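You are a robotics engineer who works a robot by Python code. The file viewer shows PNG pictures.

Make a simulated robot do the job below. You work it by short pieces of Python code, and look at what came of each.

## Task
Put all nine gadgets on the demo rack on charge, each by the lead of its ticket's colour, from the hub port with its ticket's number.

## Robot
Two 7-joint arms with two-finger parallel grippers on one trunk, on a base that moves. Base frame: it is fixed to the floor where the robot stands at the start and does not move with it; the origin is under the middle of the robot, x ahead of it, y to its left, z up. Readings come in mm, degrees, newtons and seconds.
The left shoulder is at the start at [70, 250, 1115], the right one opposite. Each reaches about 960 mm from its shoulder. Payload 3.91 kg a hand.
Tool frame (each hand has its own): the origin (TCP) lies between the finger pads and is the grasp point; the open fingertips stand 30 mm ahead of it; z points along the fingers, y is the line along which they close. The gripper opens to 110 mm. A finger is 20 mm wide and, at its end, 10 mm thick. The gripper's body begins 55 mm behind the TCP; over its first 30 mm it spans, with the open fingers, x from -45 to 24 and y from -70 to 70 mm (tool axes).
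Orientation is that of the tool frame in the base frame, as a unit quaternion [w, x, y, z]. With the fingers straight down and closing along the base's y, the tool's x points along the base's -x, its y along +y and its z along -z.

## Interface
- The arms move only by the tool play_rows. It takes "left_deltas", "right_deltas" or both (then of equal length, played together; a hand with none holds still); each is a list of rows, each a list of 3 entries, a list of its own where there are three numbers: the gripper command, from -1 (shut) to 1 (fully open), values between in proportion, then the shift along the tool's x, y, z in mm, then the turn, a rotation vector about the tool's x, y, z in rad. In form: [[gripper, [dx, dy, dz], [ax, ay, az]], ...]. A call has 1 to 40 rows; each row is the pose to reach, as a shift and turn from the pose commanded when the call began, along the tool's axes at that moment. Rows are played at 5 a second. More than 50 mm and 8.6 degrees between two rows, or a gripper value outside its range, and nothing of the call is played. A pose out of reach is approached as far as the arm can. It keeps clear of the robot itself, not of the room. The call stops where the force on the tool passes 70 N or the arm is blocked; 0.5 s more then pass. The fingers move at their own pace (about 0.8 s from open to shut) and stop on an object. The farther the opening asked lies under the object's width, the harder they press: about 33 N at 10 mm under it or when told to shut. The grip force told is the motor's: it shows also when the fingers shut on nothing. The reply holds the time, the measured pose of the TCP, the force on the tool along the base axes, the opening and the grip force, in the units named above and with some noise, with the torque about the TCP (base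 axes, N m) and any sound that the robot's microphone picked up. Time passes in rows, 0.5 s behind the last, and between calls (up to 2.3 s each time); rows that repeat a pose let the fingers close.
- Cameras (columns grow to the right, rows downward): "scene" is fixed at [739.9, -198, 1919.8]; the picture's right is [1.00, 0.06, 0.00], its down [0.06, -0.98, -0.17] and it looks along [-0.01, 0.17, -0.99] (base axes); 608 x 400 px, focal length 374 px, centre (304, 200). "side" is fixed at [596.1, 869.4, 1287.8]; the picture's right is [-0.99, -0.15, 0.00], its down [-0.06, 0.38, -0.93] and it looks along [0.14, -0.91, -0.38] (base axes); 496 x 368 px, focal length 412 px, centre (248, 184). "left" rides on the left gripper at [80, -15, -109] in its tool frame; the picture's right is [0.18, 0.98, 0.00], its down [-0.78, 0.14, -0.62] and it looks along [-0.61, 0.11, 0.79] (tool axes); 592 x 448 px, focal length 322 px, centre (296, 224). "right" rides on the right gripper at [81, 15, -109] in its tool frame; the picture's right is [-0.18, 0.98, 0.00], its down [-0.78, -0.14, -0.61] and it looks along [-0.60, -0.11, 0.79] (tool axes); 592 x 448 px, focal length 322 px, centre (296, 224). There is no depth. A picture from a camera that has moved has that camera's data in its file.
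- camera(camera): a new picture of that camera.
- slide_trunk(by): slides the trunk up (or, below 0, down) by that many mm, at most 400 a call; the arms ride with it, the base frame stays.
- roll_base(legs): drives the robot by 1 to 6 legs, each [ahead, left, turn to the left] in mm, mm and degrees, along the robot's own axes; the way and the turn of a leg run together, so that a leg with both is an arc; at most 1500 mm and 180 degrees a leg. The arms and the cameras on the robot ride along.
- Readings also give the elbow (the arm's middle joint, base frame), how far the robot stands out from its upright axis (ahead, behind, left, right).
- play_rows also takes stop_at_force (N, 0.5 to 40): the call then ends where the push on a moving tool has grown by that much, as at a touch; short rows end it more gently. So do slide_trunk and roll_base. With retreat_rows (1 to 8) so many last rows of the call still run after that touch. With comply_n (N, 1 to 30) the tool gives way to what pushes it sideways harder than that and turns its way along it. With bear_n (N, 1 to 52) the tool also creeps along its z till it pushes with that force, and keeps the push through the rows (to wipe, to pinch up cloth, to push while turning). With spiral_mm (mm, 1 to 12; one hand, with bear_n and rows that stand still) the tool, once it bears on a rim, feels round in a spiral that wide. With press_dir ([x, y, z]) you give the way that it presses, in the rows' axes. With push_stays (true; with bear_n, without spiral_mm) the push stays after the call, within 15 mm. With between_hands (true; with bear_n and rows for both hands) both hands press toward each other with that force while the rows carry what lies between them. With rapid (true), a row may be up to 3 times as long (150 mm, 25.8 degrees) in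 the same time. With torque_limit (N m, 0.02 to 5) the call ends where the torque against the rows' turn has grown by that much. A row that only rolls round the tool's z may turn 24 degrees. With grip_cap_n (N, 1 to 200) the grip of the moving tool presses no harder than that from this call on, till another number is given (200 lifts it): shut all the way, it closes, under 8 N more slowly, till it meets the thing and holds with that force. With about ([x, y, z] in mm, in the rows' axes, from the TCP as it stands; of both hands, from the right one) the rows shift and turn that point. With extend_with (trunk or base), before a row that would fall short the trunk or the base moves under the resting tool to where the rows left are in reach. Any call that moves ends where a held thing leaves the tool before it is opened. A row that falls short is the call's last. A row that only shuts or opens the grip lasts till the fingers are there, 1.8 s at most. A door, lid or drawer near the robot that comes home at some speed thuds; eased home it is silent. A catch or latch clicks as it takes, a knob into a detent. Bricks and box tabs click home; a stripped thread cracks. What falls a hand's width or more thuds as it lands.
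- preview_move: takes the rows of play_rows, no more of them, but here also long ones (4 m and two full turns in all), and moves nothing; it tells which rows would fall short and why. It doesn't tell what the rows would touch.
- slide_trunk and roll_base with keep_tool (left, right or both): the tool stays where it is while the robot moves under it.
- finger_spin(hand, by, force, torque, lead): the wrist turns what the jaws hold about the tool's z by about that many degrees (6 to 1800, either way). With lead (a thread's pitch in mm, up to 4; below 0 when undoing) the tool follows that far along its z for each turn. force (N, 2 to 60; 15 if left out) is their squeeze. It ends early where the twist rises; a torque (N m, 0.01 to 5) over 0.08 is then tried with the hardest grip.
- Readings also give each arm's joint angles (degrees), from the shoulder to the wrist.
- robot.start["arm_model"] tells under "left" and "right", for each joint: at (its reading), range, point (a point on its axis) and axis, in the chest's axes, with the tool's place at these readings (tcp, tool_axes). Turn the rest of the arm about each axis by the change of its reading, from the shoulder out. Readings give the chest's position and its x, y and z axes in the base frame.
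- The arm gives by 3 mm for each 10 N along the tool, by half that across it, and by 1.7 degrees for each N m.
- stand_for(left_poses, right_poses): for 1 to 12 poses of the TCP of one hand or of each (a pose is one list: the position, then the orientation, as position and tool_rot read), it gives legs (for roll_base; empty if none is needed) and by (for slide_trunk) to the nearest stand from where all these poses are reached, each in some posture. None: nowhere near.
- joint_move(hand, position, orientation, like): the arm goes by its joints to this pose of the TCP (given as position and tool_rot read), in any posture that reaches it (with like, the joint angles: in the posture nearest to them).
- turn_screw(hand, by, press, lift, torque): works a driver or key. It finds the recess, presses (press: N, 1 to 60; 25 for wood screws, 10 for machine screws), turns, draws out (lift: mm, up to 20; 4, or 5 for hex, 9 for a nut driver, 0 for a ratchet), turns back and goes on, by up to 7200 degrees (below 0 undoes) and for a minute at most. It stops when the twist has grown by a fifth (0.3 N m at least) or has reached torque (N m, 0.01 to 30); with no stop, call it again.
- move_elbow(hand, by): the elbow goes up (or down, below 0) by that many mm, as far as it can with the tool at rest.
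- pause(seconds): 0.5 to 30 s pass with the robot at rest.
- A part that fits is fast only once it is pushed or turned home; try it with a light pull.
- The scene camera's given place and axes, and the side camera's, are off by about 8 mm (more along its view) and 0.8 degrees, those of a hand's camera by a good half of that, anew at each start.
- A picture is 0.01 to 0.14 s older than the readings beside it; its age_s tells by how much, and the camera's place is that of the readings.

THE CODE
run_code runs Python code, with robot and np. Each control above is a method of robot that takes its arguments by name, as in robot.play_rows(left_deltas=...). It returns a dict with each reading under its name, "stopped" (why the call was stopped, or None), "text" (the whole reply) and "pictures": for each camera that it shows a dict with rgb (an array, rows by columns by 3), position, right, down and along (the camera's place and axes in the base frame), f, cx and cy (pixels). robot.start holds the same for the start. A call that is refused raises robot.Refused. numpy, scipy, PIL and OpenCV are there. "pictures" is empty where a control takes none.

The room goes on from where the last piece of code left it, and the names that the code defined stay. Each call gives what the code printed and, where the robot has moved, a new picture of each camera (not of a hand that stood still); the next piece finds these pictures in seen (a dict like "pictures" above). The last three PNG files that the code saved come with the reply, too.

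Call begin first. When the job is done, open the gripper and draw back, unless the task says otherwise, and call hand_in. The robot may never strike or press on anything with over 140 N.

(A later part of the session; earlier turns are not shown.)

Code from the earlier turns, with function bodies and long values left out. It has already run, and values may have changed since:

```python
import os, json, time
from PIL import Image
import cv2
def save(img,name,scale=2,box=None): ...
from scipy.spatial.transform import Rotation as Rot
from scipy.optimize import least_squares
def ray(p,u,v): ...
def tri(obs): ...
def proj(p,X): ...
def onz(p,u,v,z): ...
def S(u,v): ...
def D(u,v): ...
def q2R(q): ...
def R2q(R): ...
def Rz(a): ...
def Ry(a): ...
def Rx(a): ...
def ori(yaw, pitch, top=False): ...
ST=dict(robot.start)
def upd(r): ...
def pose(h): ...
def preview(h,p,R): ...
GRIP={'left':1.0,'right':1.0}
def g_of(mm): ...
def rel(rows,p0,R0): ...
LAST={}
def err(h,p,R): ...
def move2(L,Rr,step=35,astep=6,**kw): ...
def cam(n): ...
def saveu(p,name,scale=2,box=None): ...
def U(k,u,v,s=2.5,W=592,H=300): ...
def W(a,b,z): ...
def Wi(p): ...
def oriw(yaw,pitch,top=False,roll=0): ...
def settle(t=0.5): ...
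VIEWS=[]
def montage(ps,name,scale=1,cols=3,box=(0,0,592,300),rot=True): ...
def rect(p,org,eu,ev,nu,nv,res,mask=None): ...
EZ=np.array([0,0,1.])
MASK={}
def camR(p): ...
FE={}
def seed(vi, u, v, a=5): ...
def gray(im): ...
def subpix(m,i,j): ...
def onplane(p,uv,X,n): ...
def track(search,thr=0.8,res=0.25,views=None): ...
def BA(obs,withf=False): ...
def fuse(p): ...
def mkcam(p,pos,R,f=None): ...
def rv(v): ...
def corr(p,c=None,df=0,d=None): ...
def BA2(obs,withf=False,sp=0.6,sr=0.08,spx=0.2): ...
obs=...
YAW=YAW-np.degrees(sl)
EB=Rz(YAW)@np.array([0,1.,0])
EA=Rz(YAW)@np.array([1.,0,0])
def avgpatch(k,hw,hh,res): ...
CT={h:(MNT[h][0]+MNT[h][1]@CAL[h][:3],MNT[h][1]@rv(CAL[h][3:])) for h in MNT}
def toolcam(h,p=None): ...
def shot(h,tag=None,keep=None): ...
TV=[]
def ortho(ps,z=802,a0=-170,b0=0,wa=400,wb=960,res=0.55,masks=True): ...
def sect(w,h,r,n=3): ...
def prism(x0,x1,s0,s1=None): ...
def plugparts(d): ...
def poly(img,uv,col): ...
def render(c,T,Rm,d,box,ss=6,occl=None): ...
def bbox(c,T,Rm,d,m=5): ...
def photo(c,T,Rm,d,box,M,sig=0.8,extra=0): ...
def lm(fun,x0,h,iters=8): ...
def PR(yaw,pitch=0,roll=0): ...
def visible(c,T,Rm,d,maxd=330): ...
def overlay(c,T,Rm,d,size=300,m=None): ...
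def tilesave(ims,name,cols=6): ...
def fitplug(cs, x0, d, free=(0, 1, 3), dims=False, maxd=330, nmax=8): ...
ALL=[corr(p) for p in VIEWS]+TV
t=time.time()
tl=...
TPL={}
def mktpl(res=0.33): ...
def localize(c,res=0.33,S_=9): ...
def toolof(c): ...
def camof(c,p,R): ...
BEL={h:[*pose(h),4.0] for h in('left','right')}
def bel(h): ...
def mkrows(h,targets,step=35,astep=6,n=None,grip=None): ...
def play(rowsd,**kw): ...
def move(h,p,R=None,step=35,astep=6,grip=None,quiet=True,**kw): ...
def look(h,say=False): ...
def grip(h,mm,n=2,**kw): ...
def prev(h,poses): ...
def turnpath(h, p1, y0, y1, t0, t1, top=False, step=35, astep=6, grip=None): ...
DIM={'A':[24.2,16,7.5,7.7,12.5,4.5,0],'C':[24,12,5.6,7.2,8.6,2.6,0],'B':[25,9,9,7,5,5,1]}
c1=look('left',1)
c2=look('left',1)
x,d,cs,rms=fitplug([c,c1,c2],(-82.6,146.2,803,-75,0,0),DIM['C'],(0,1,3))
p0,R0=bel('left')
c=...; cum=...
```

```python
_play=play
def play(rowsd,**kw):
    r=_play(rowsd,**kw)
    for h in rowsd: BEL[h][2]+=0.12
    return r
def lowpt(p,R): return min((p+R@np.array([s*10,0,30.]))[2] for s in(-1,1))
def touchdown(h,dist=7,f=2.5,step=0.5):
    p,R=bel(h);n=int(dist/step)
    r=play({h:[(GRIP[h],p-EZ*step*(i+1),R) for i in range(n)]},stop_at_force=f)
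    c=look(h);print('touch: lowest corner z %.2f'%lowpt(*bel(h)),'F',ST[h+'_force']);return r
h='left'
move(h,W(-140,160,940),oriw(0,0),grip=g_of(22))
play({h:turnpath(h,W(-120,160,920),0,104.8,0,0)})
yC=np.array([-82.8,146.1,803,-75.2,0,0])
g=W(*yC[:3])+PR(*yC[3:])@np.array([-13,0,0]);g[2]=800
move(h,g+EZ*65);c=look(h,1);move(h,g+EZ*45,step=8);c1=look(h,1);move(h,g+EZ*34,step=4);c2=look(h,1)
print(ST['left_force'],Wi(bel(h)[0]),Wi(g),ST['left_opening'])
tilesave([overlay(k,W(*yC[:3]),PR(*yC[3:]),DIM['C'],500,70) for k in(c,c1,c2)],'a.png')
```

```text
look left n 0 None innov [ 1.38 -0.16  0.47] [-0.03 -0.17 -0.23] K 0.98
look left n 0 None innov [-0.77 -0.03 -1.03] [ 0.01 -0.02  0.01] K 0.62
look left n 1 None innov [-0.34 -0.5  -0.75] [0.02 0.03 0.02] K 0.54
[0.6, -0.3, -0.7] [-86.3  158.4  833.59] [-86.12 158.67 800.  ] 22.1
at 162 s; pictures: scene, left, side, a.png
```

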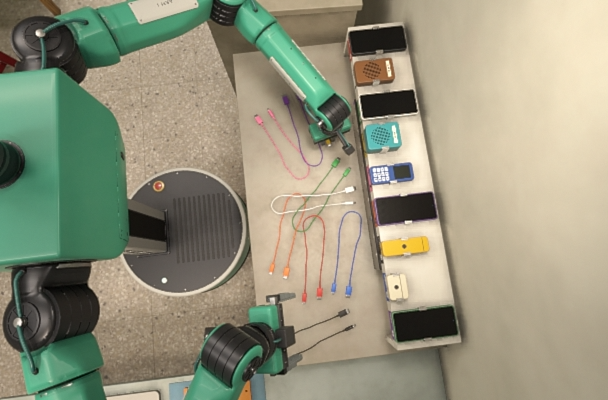

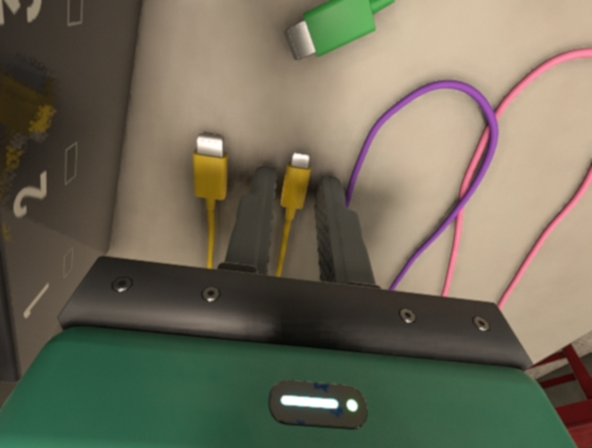

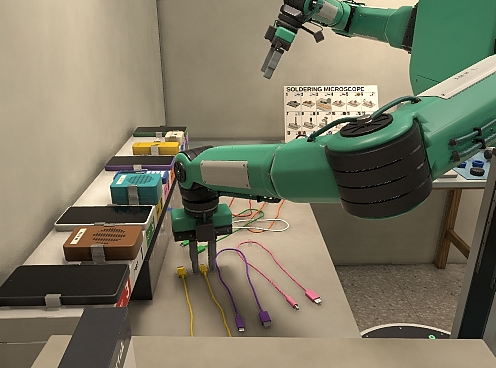

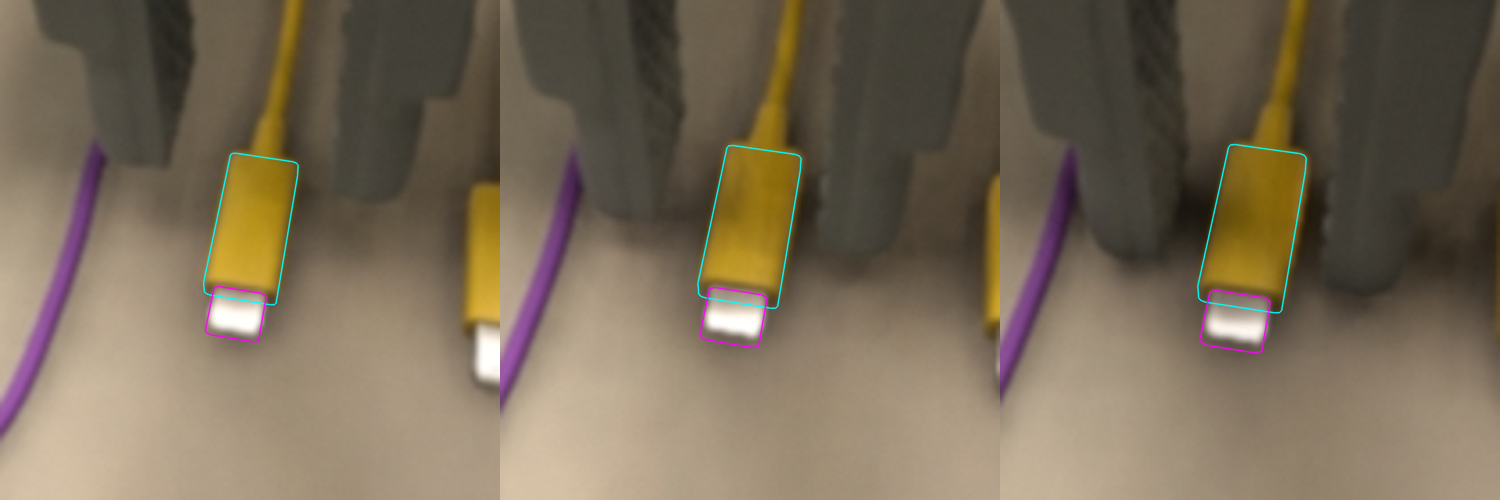

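```python
r=touchdown(h);print(r['text'])
p,R=bel(h);move(h,p+EZ*1.0);c=look(h,1);print('low',lowpt(*bel(h)),ST['left_force'])
print(grip(h,0,3));c1=look(h,1)
p,R=bel(h);move(h,p+EZ*30,step=8);c2=look(h,1);print(ST['left_opening'],ST['left_force'])
tilesave([cv2.resize(k['rgb'][120:260,230:370].astype(np.uint8),(560,560),interpolation=cv2.INTER_CUBIC) for k in(c,c1,c2)],'a.png')
save(cam('side'),'b.png',4,(120,200,330,350))
```

```text
STOPPED: stopped in row 10 (left hand): the force on the tool changed by as much as was asked; the commanded pose now lies on the row's line, as far along as the tool got
touch: lowest corner z 800.21 F [-0.4, 0.2, 0.1]
time: 164.6
left_position: [789.6, 186.1, 830.3]
left_tool_rot: [0.0, 0.842, -0.539, 0.002]
left_force: [-0.4, -0.9, -0.8]
left_torque: [0.01, -0.02, 0.0]
left_opening: 22.1
left_grip_force: 0.1
left_joint angles: [70.7, 29.6, -93.3, 80.9, -105.2, 74.7, -21.9]
left_elbow: [513.1, 414.9, 1123.9]
right_position: [714.5, -326.8, 1148.9]
right_tool_rot: [0.214, -0.086, 0.973, 0.019]
right_force: [0.4, 0.8, 0.7]
right_torque: [0.0, 0.01, 0.01]
right_opening: 109.8
right_grip_force: 0.0
right_joint angles: [100.5, 76.9, -85.9, 134.0, -99.5, 85.3, -122.4]
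right_elbow: [482.0, -671.5, 1264.9]
left joints allow a turn about the tool's z of: [150.0, -200.0]
trunk travel left (down, up): [-678.0, 262.0]
robot x, y, heading: [189.4, -82.3, 10.3]
stands out: [697.0, 290.0, 505.0, 709.0]
chest position: [196.2, -81.0, 1242.8]
chest axes: [[0.9835, 0.1807, -0.0035], [-0.1807, 0.9835, 0.0009], [0.0036, -0.0002, 1.0]]
stopped in row 10 (left hand): the force on the tool changed by as much as was asked; the commanded pose now lies on the row's line, as far along as the tool got
look left n 1 None innov [-1.09 -0.86 -0.66] [-0.09 -0.03  0.1 ] K 0.60
low 800.800627672344 [0.5, -0.5, -0.2]
(10.5, 33.3)
look left n 1 None innov [-0.32  0.01 -0.2 ] [0.06 0.05 0.02] K 0.53
look left n 0 None innov [ 0.62  0.23 -0.42] [ 0.05  0.02 -0.05] K 0.56
10.5 [-0.2, -0.1, -1.2]
at 169 s; pictures: scene, left, side, a.png, b.png
```

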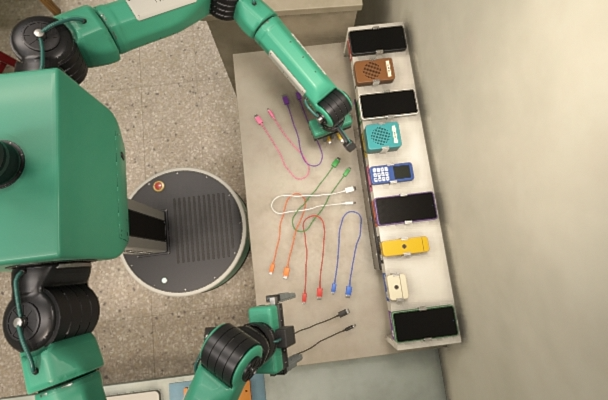

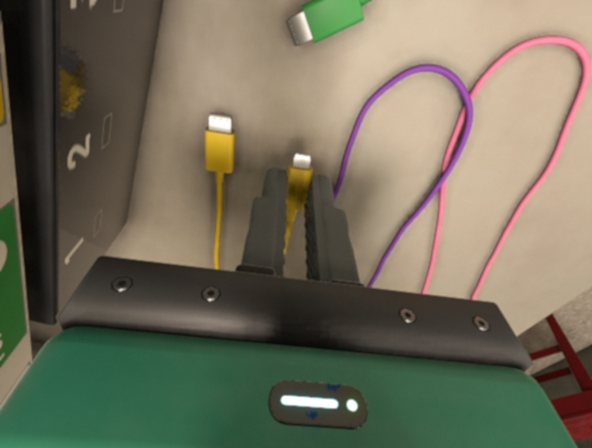

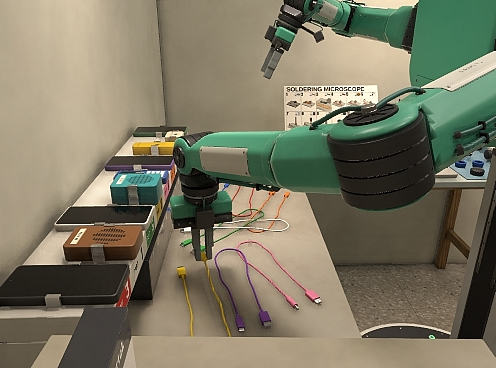

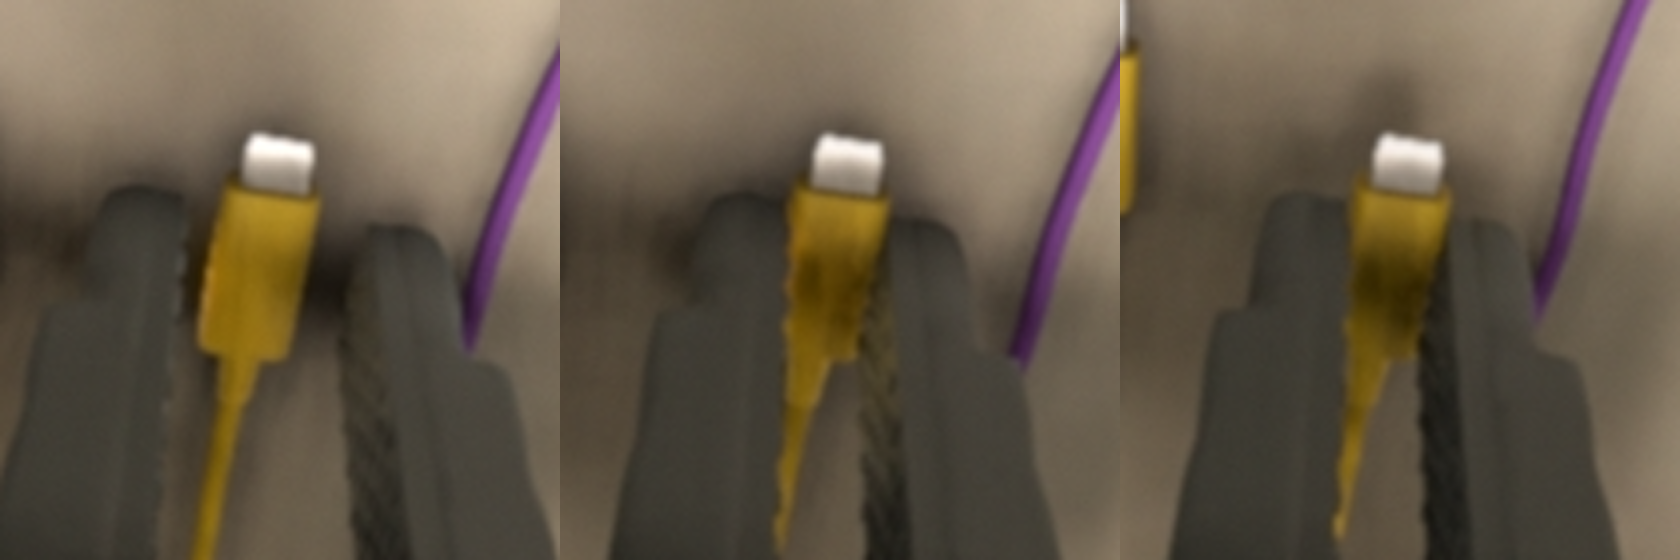

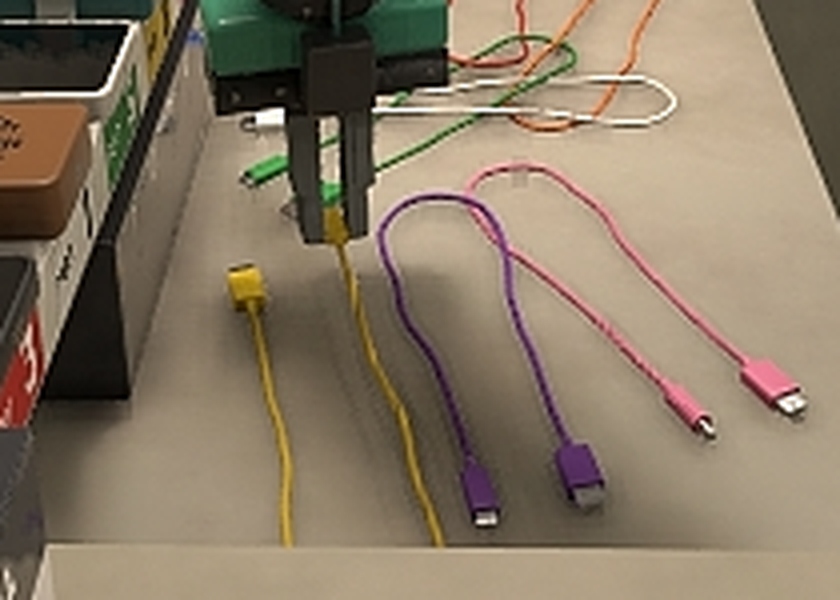

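```python
r=play({h:turnpath(h,W(-110,180,950),104.8,95,0,0,step=15)})
s1=cam('side');t1=cam('scene')
r=play({h:turnpath(h,W(-200,280,990),95,45,0,0,step=15,astep=4)})
s2=cam('side');t2=cam('scene')
Image.fromarray(np.hstack([cv2.resize(k['rgb'][100:368,60:380].astype(np.uint8),None,fx=2.7,fy=2.7,interpolation=cv2.INTER_CUBIC) for k in(s1,s2)])).save('a.png')
```

```text
at 175 s; pictures: scene, left, side, a.png
```

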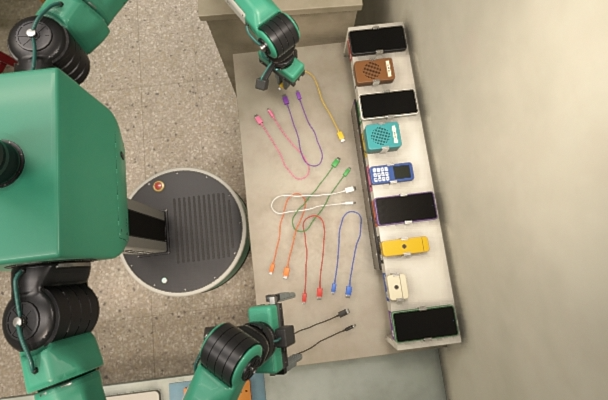

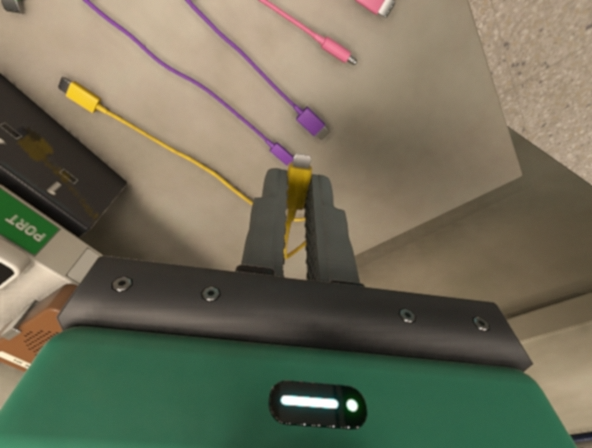

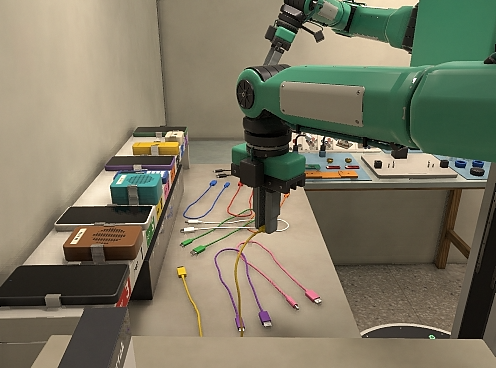

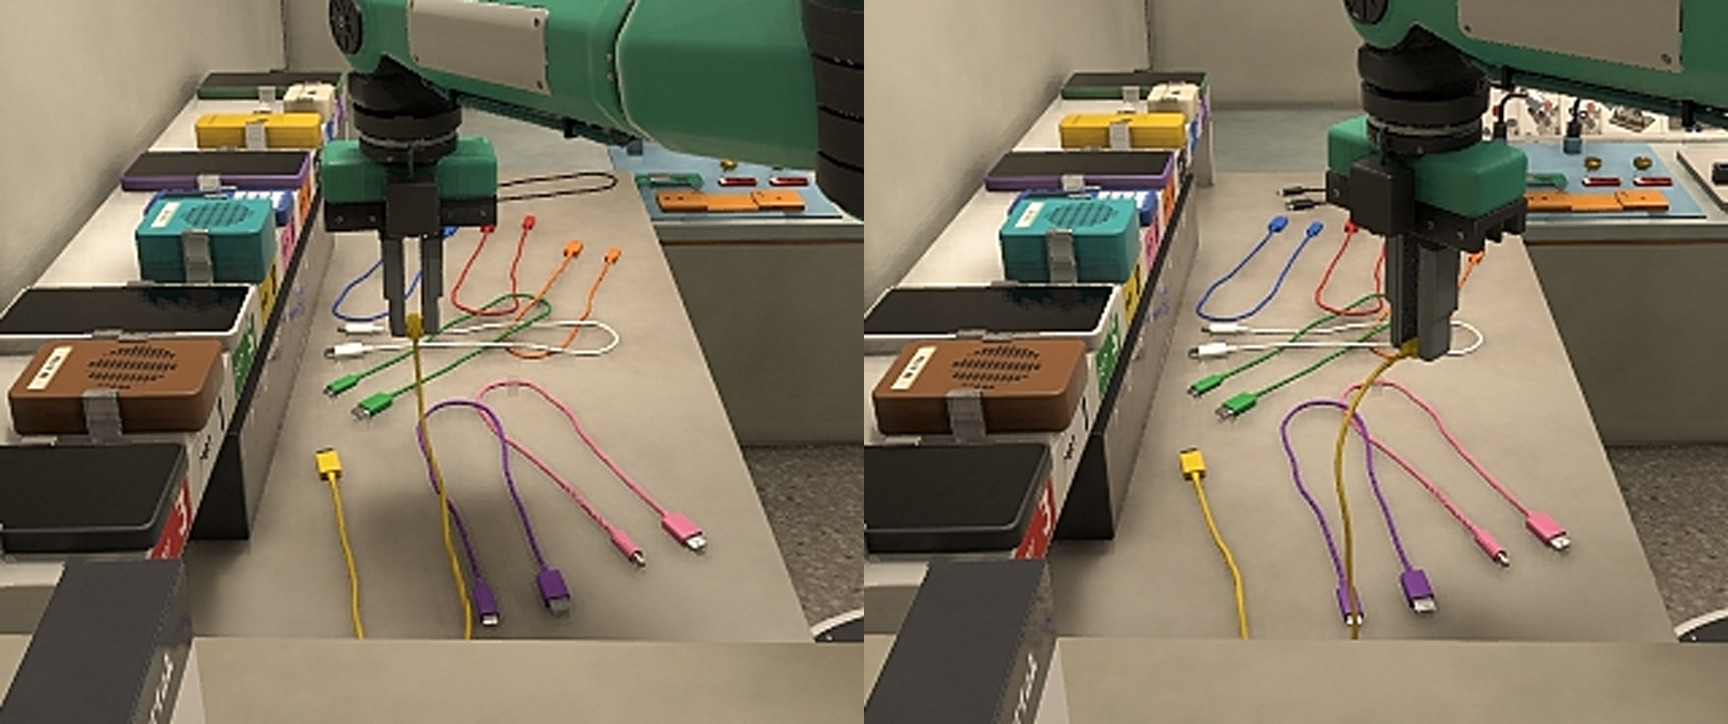

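```python
def up(k,box,s): return cv2.resize(k['rgb'][box[1]:box[3],box[0]:box[2]].astype(np.uint8),None,fx=s,fy=s,interpolation=cv2.INTER_CUBIC)
r=play({h:turnpath(h,W(-300,340,1090),45,25,0,0,step=15)})
s1=cam('side')
r=play({h:turnpath(h,W(-340,360,1110),25,25,0,0,step=8)})
s2=cam('side')
Image.fromarray(np.hstack([up(k,(100,80,420,368),2.5) for k in(s1,s2)])).save('a.png')
```

```text
at 180 s; pictures: scene, left, side, a.png
```

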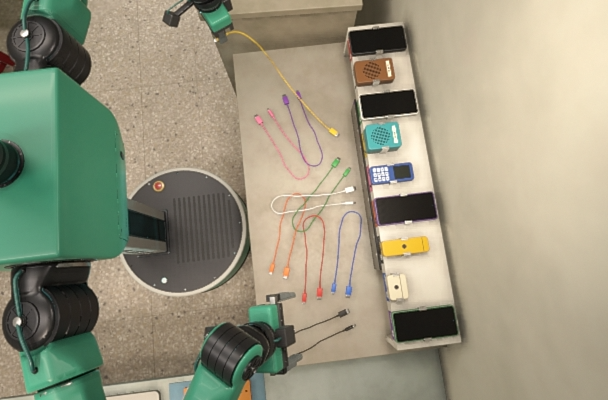

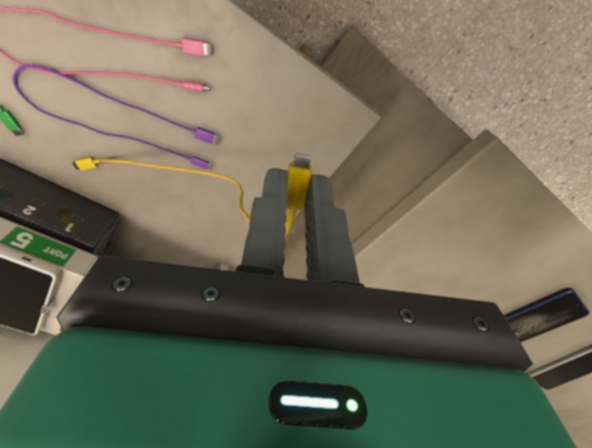

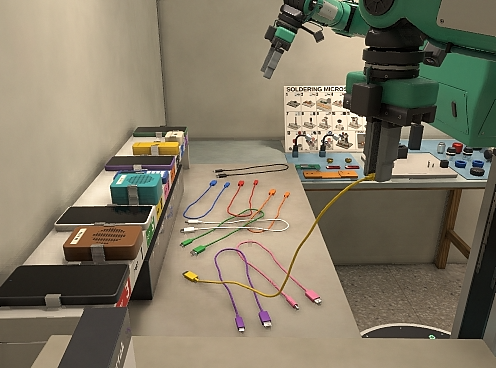

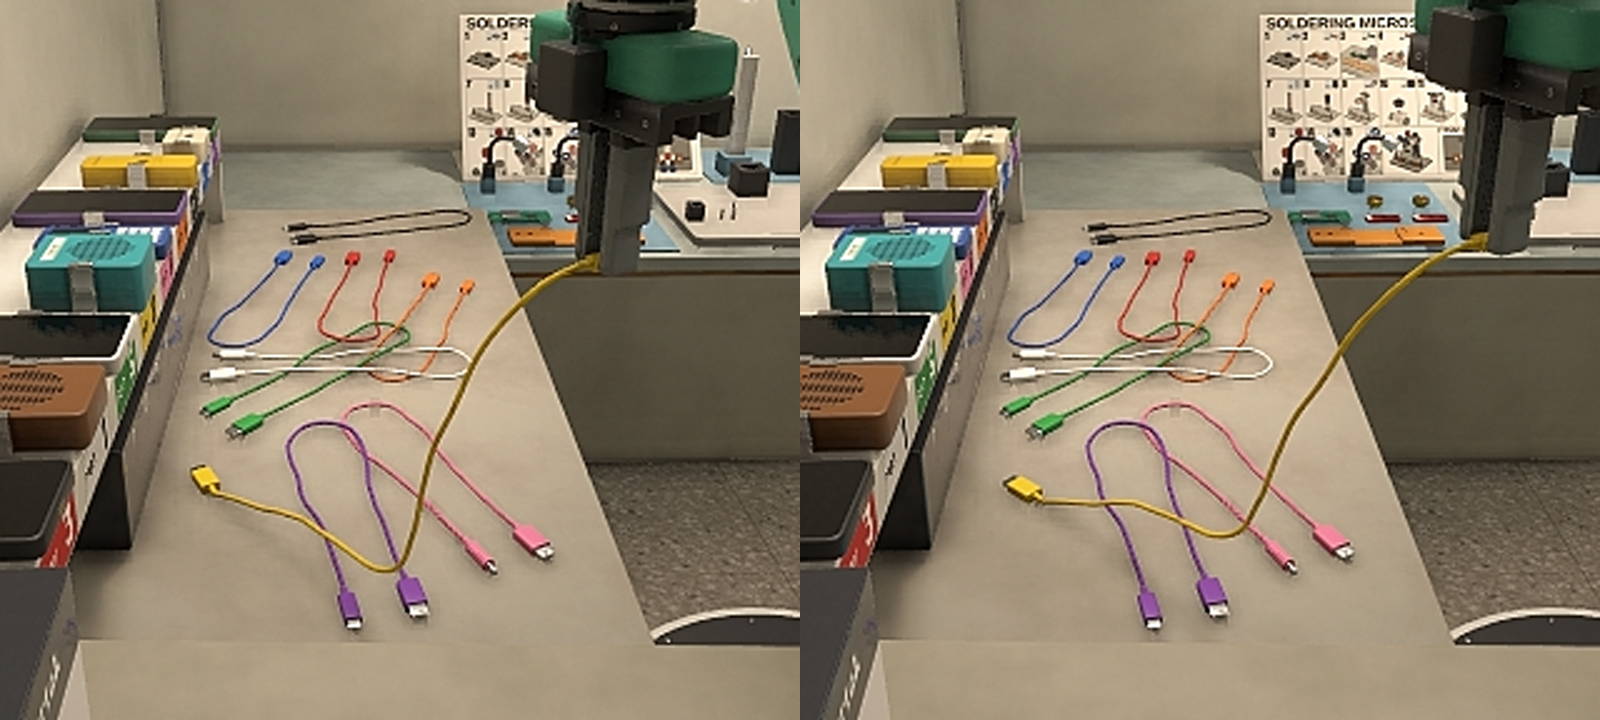

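```python
r=play({h:turnpath(h,W(-200,375,1000),25,25,0,0,step=15)})
s1=cam('scene')
r=play({h:turnpath(h,W(-190,375,900),25,25,0,0,step=15)})
s2=cam('scene');c=look(h)
Image.fromarray(np.hstack([up(k,(220,20,400,200),4) for k in(s1,s2)])).save('a.png')
print(ST['left_elbow'])
```

```text
[336.5, 556.3, 1193.3]
at 187 s; pictures: scene, left, side, a.png
```

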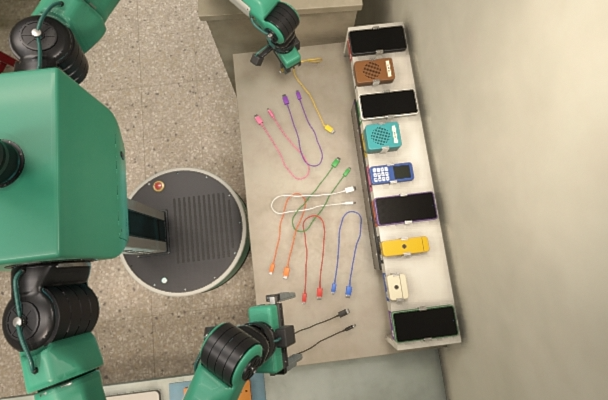

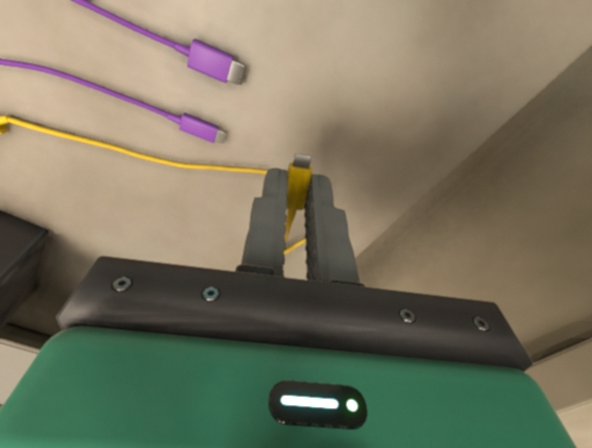

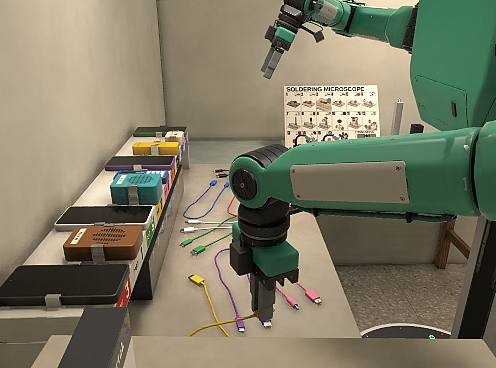

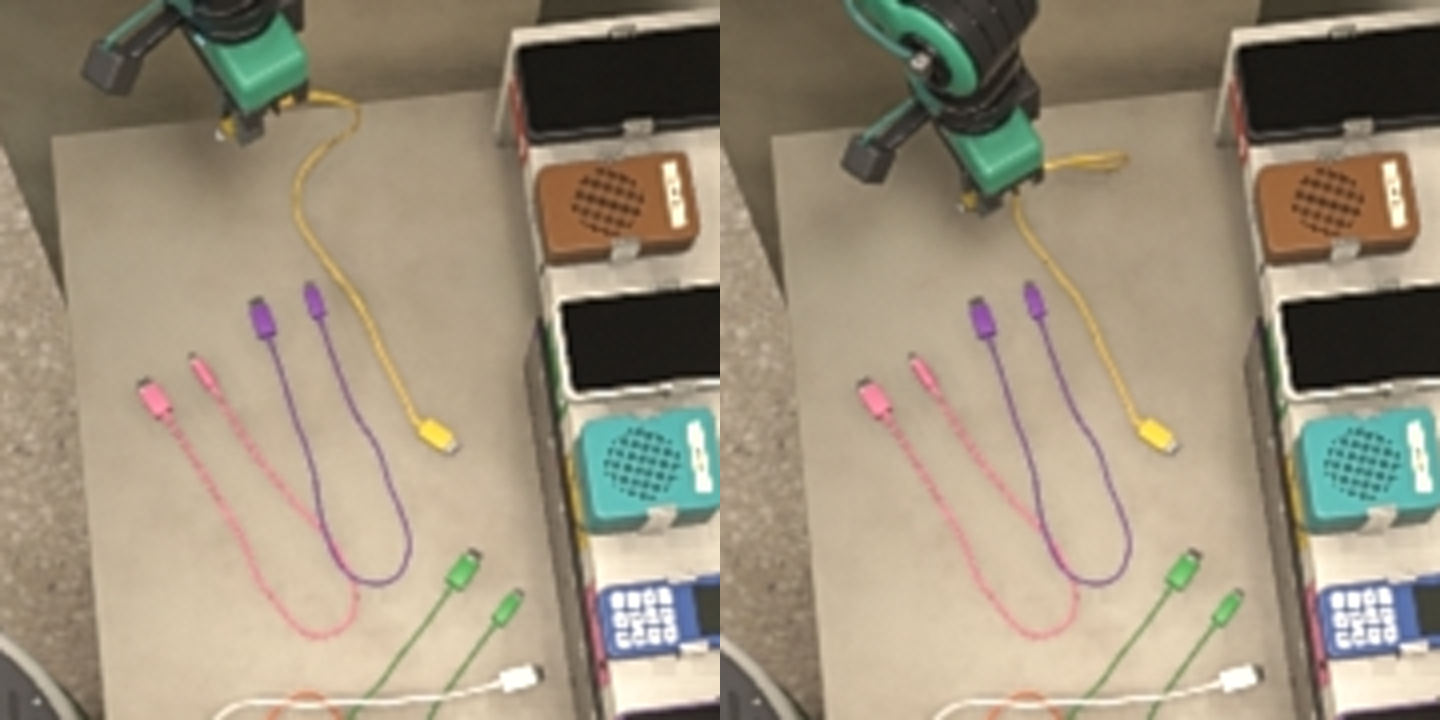

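```python
r=play({h:turnpath(h,W(-285,370,860),25,20,0,0,step=12)});look(h)
move(h,W(-285,370,836),step=6);look(h)
r=touchdown(h,8);p,R=bel(h);move(h,p+EZ*0.8)
print(grip(h,22));c0=look(h)
move(h,W(-285,370,940),step=20);c1=look(h)
move(h,W(-200,250,1000),oriw(0,0),grip=1);c2=look(h)
move(h,W(-150,200,960),oriw(0,0),grip=1);c3=look(h)
Image.fromarray(ortho([c2,c3],802,-170,260,380,440,0.4)).save('a.png');save(c1,'b.png',1.5,(0,0,592,300))
```

```text
STOPPED: stopped in row 14 (left hand): the force on the tool changed by as much as was asked; the commanded pose now lies on the row's line, as far along as the tool got
touch: lowest corner z 802.52 F [0.4, 0.0, 0.8]
(22.0, 0.3)
at 203 s; pictures: scene, left, side, a.png, b.png
```

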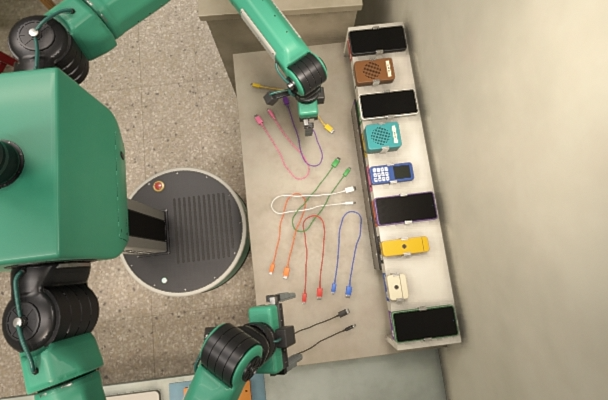

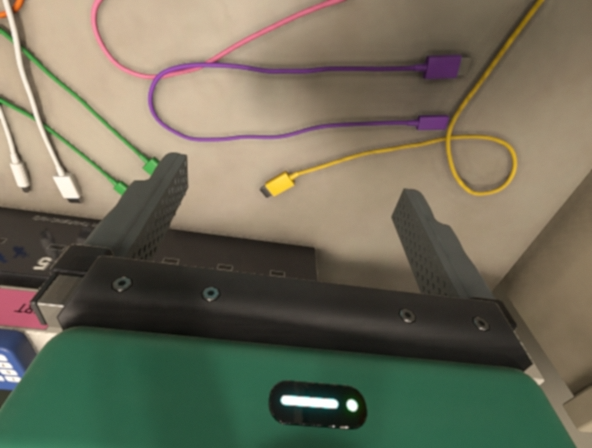

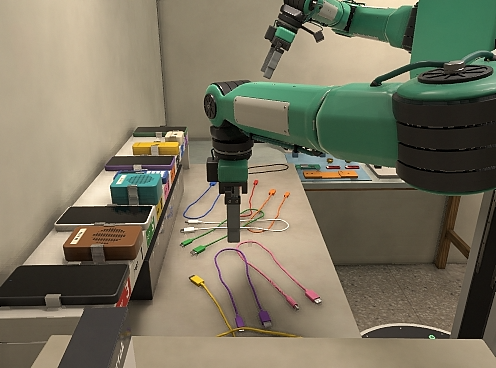

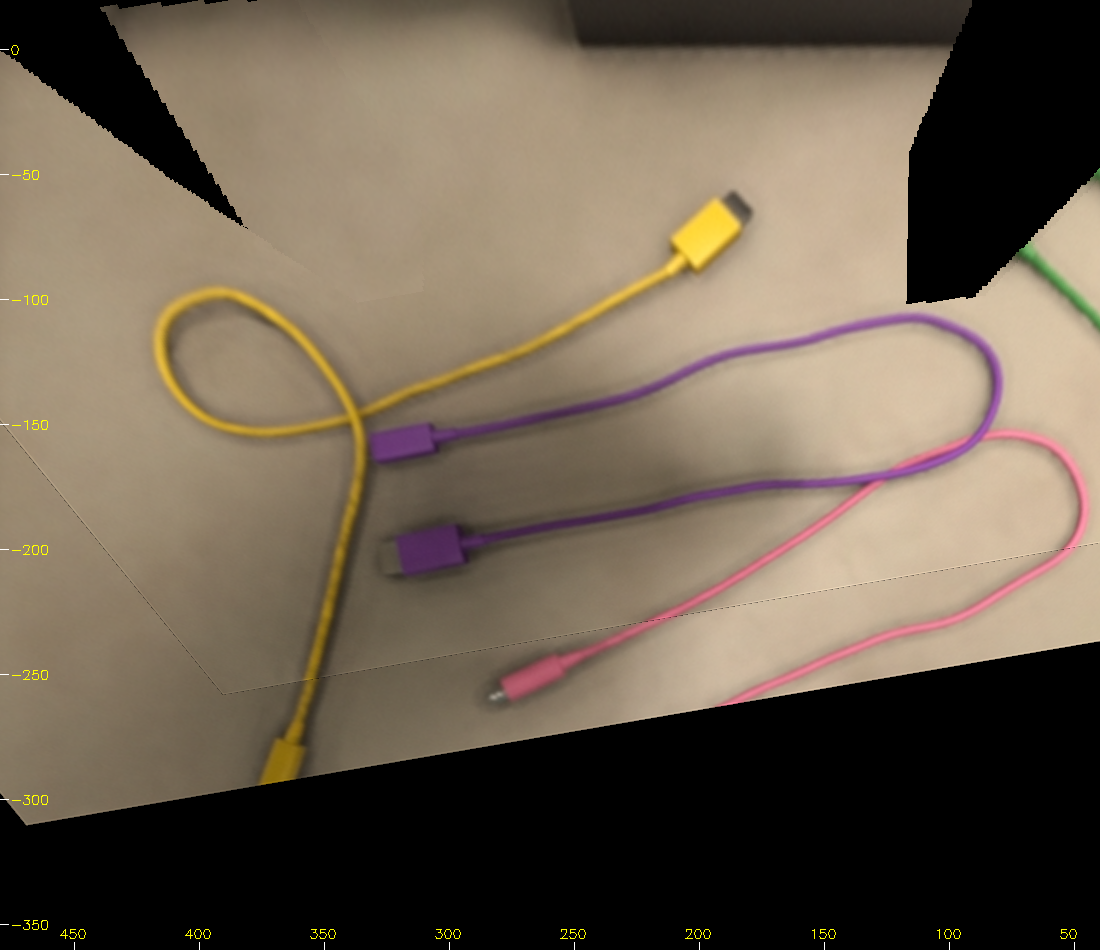

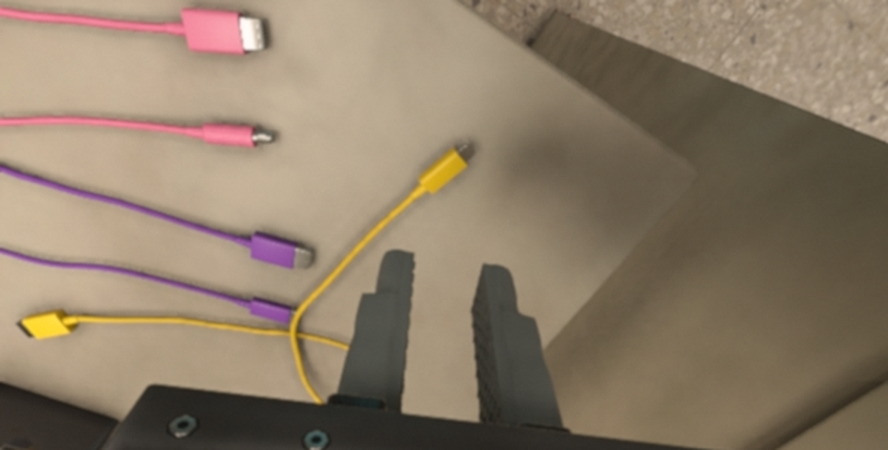

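```python
RAIL={'left':[(20,330),(50,262),(95,248),(470,285),(520,295),(545,370),(592,380),(592,448),(0,448)],'right':[(0,400),(50,330),(85,272),(545,215),(580,235),(592,300),(592,448),(0,448)]}
def gmask(c,grow=1.2):
    h=c['hand'];w=c['open']/2;m=np.full((448,592),255,np.uint8);cv2.fillPoly(m,[np.array(RAIL[h])],0);t=toolcam(h)
    for s in(-1,1):
        for z0,z1,th in((0,30+grow,10),(-50,8,17),(-55,-15,22)):
            pts=np.array([[x,s*y,z] for x in(-10-grow,10+grow) for y in(w-grow*0.5,w+th+grow) for z in(z0,z1)])
            cv2.fillConvexPoly(m,cv2.convexHull(np.round(proj(t,pts)-0.5).astype(np.int32)),0)
    return m
def cmask(c):
    if 'mask' not in c: c['mask']=gmask(c)
    return c['mask']
def visible(c,T,Rm,d,maxd=330,frac=0.7):
    if np.linalg.norm(T-c['position'])>maxd or (T-c['position'])@c['along']<30: return False
    uv=proj(c,T+np.array([[x,y,d[2]/2] for x in np.linspace(-d[0],d[3],6) for y in(-d[1]/2,0,d[1]/2)])@Rm.T)
    if uv.min()<1 or uv[:,0].max()>590 or uv[:,1].max()>446: return False
    return np.mean([cmask(c)[int(v),int(u)]>0 for u,v in uv])>=frac
_bbox=bbox
def bbox(c,T,Rm,d,m=5):
    box,M=_bbox(c,T,Rm,d,m);return box,M&(cmask(c)[box[1]:box[3],box[0]:box[2]]>0)
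def ortho(ps,z=802,a0=-170,b0=0,wa=400,wb=960,res=0.55):
    nu,nv=int(wb/res),int(wa/res);org=W(a0,b0,z);best=np.zeros((nv,nu));out=np.zeros((nv,nu,3),np.uint8)
    uu,vv=np.meshgrid((np.arange(nu)-(nu-1)/2)*res,(np.arange(nv)-(nv-1)/2)*res);X=org-uu[...,None]*EB-vv[...,None]*EA
    for p in ps:
        I,m=rect(p,org,-EB,-EA,nu,nv,res,cmask(p));d=X-p['position']
        w=(m>0)*(d@p['along']>0)/np.linalg.norm(d,axis=2);k=w>best;out[k]=I[k];best[k]=w[k]
    for b in np.arange(-500,501,50):
        u=int((b0-b)/res+(nu-1)/2)
        if 0<=u<nu: cv2.line(out,(u,nv-8),(u,nv),(255,255,255),1);cv2.putText(out,str(b),(u-15,nv-12),0,0.45,(255,255,0),1)
    for a in np.arange(-400,51,50):
        v=int((a0-a)/res+(nv-1)/2)
        if 0<=v<nv: cv2.line(out,(0,v),(8,v),(255,255,255),1);cv2.putText(out,str(a),(10,v+5),0,0.45,(255,255,0),1)
    return out
def tableview(ps,name='a.png',a0=-170,b0=0,wa=400,wb=960,res=0.6):
    Image.fromarray(ortho(ps,802,a0,b0,wa,wb,res)).save(name)
    print('picture: b = %.0f - %.2f*col, a = %.0f - %.2f*row'%(b0+wb/2,res,a0+wa/2,res))
ZT=800.0
def grasppose(x,th,top=False,gap=0.7,front=2.0):
    # the fingertip's front corner stays 'front' mm behind the body's front face
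    R=oriw(x[3],th,top);fw=PR(x[3])[:,0];cs=[R@np.array([s*10,0,30.]) for s in(-1,1)]
    p=W(x[0],x[1],0)-fw*(front+max(k@fw for k in cs))
    p[2]=ZT+gap-min(k[2] for k in cs);return p,R
def showfit(cs,x,d,name='a.png',size=300):
    tilesave([overlay(c,W(*x[:3]),PR(*x[3:]),d,size,int(30*322/((W(*x[:3])-c['position'])@c['along']))) for c in cs],name)
x,d,cs,rms=fitplug([c2,c3],(-66,188,803.8,-46,0,0),DIM['A'],(0,1,3));print(x,rms,len(cs))
p,R=grasppose(x,30);fw=PR(x[3])[:,0]
move(h,p+EZ*80-fw*40,R,grip=g_of(50));k1=look(h,1)
move(h,p+EZ*45-fw*25,R,grip=g_of(30),step=15);k2=look(h,1)
move(h,p+EZ*20,R,step=10);k3=look(h,1)
x,d,cs,rms=fitplug([c3,k1,k2,k3],x,DIM['A'],(0,1,2,3,4,5));print(x,rms,len(cs));showfit(cs,x,d,size=400)
print(ST['left_joint angles'])
```

```text
[-68.25 188.42 803.8  -48.     0.     0.  ] 4.8795502657926395 1
look left n 3 0.023415194374152293 innov [-1.31  1.63 -1.13] [ 0.29  0.15 -0.06] K 0.99
look left n 2 None innov [0.36 0.25 1.42] [-0.18 -0.17 -0.15] K 0.50
look left n 1 None innov [ 0.1  -1.54  0.43] [ 0.16 -0.02  0.04] K 0.57
[-67.82 188.61 803.12 -48.1    0.39   1.41] 8.450536503616394 4
[86.4, 43.3, -120.1, 94.7, -102.6, 28.1, -169.4]
at 210 s; pictures: scene, left, side, a.png
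```

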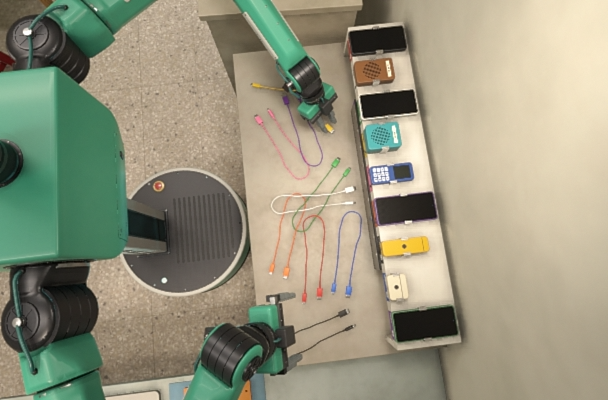

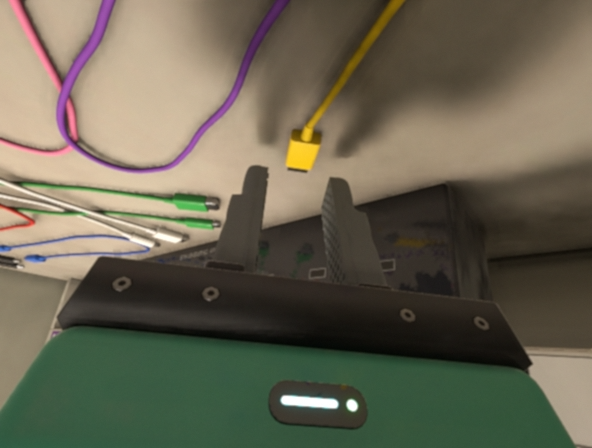

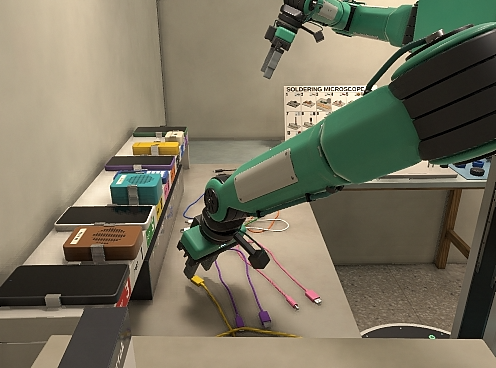

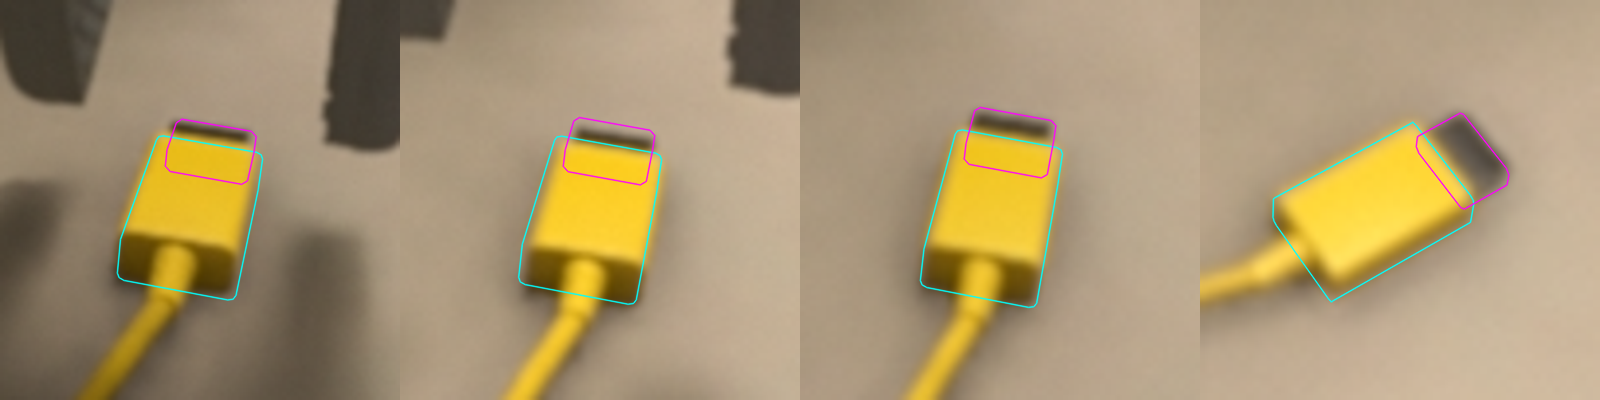

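```python
HELD={}
def toX(T,Rm):
    e=Rot.from_matrix(Rz(YAW).T@Rm).as_euler('ZYX',degrees=True);return np.r_[Wi(T),e[0],-e[1],e[2]]
def heldX(h,T=None):
    p,R=T or bel(h);t,M,k=HELD[h];return toX(p+R@t,R@M)
def toolfor(h,x):
    t,M,k=HELD[h];R=PR(*x[3:])@M.T;return W(*x[:3])-R@t,R
def descend_grip(h,x,kind,th,top=False,front=2.0):
    p,R=grasppose(x,th,top,front=front)
    move(h,p+EZ*9,R,step=8);look(h);move(h,p+EZ*2.5,R,step=3);look(h)
    for t in range(3):
        r=touchdown(h,5,3,0.4)
        if lowpt(*bel(h))<801.2: break
    pb,Rb=bel(h);pb[2]+=ZT+0.15-lowpt(pb,Rb) if r['stopped'] and lowpt(pb,Rb)<801.2 else 0;BEL[h][0]=pb;BEL[h][2]=0.1
    move(h,p,R);k0=look(h)
    x2,d,cs,rms=fitplug([k0],np.r_[x[:2],ZT+DIM[kind][2]/2,x[3],0,0],DIM[kind],(0,1,3))
    pb,Rb=k0['T'];t=Rb.T@(W(*x2[:3])-pb);print('plug before closing',x2,'in tool',t,'rms %.1f'%rms)
    t[1]=0;HELD[h]=(t,oriw(0,th,top).T@PR(0),kind)
    print('grip',grip(h,0,3));k1=look(h)
    pb,Rb=bel(h);move(h,pb+EZ*15,step=5);k2=look(h)
    return k0,k1,k2
def heldfit(h,cs,free=(0,1,2)):
    # fit the held plug in the tool frame, from pictures of that hand
    T=bel(h);cs=[camof(c,*T) for c in cs];x0=heldX(h,T);x,d,cs2,rms=fitplug(cs,x0,DIM[HELD[h][2]],free)
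    return x,x-x0,rms,cs
def heldshow(h,cs,size=400):
    d=DIM[HELD[h][2]];T=bel(h);x=heldX(h,T)
    return [overlay(camof(c,*T),W(*x[:3]),PR(*x[3:]),d,size,50) for c in cs]
x[2]=803.75;x[4:]=0
ks=descend_grip(h,x,'A',30)
x=heldX(h);print(x)
move(h,*toolfor(h,(-75,180,860,-30,0,0)),step=12,astep=4)
move(h,*toolfor(h,(-40,156.2,849.6,0,0,0)),step=12,astep=4);k3=look(h,1)
move(h,*toolfor(h,(-28,156.2,849.6,0,0,0)),step=4);k4=look(h,1)
print(heldX(h),ST['left_opening'])
for k in(ks[1],ks[2],k3,k4): print(heldfit(h,[k])[1:3],heldfit(h,[k],(1,2))[1:3])
tilesave(heldshow(h,list(ks)+[k4]),'a.png')
```

```text
STOPPED: stopped in row 12 (left hand): the force on the tool changed by as much as was asked; the commanded pose now lies on the row's line, as far along as the tool got
touch: lowest corner z 800.19 F [-0.3, 0.3, -0.7]
plug before closing [-67.36 187.73 803.75 -48.23   0.     0.  ] in tool [-9.68 -0.4  37.6 ] rms 7.6
grip (15.0, 33.1)
[-67.14 187.96 818.21 -48.49  -0.25   0.02]
look left n 6 0.0140781935527059 innov [-0.96 -0.31  0.62] [-0.01 -0.23  0.01] K 0.98
look left n 6 0.04590846751877109 innov [ 0.37 -0.19 -0.34] [-0.03 -0.14  0.05] K 0.85
[-27.63 156.04 849.37   0.05   0.13  -0.05] 15.0
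not visible
not visible
(array([0., 0., 0., 0., 0., 0.]), 0) (array([0., 0., 0., 0., 0., 0.]), 0)
not visible
not visible
(array([0., 0., 0., 0., 0., 0.]), 0) (array([0., 0., 0., 0., 0., 0.]), 0)
not visible
not visible
(array([0., 0., 0., 0., 0., 0.]), 0) (array([0., 0., 0., 0., 0., 0.]), 0)
not visible
not visible
(array([0., 0., 0., 0., 0., 0.]), 0) (array([0., 0., 0., 0., 0., 0.]), 0)
at 225 s; pictures: scene, left, side, a.png
```

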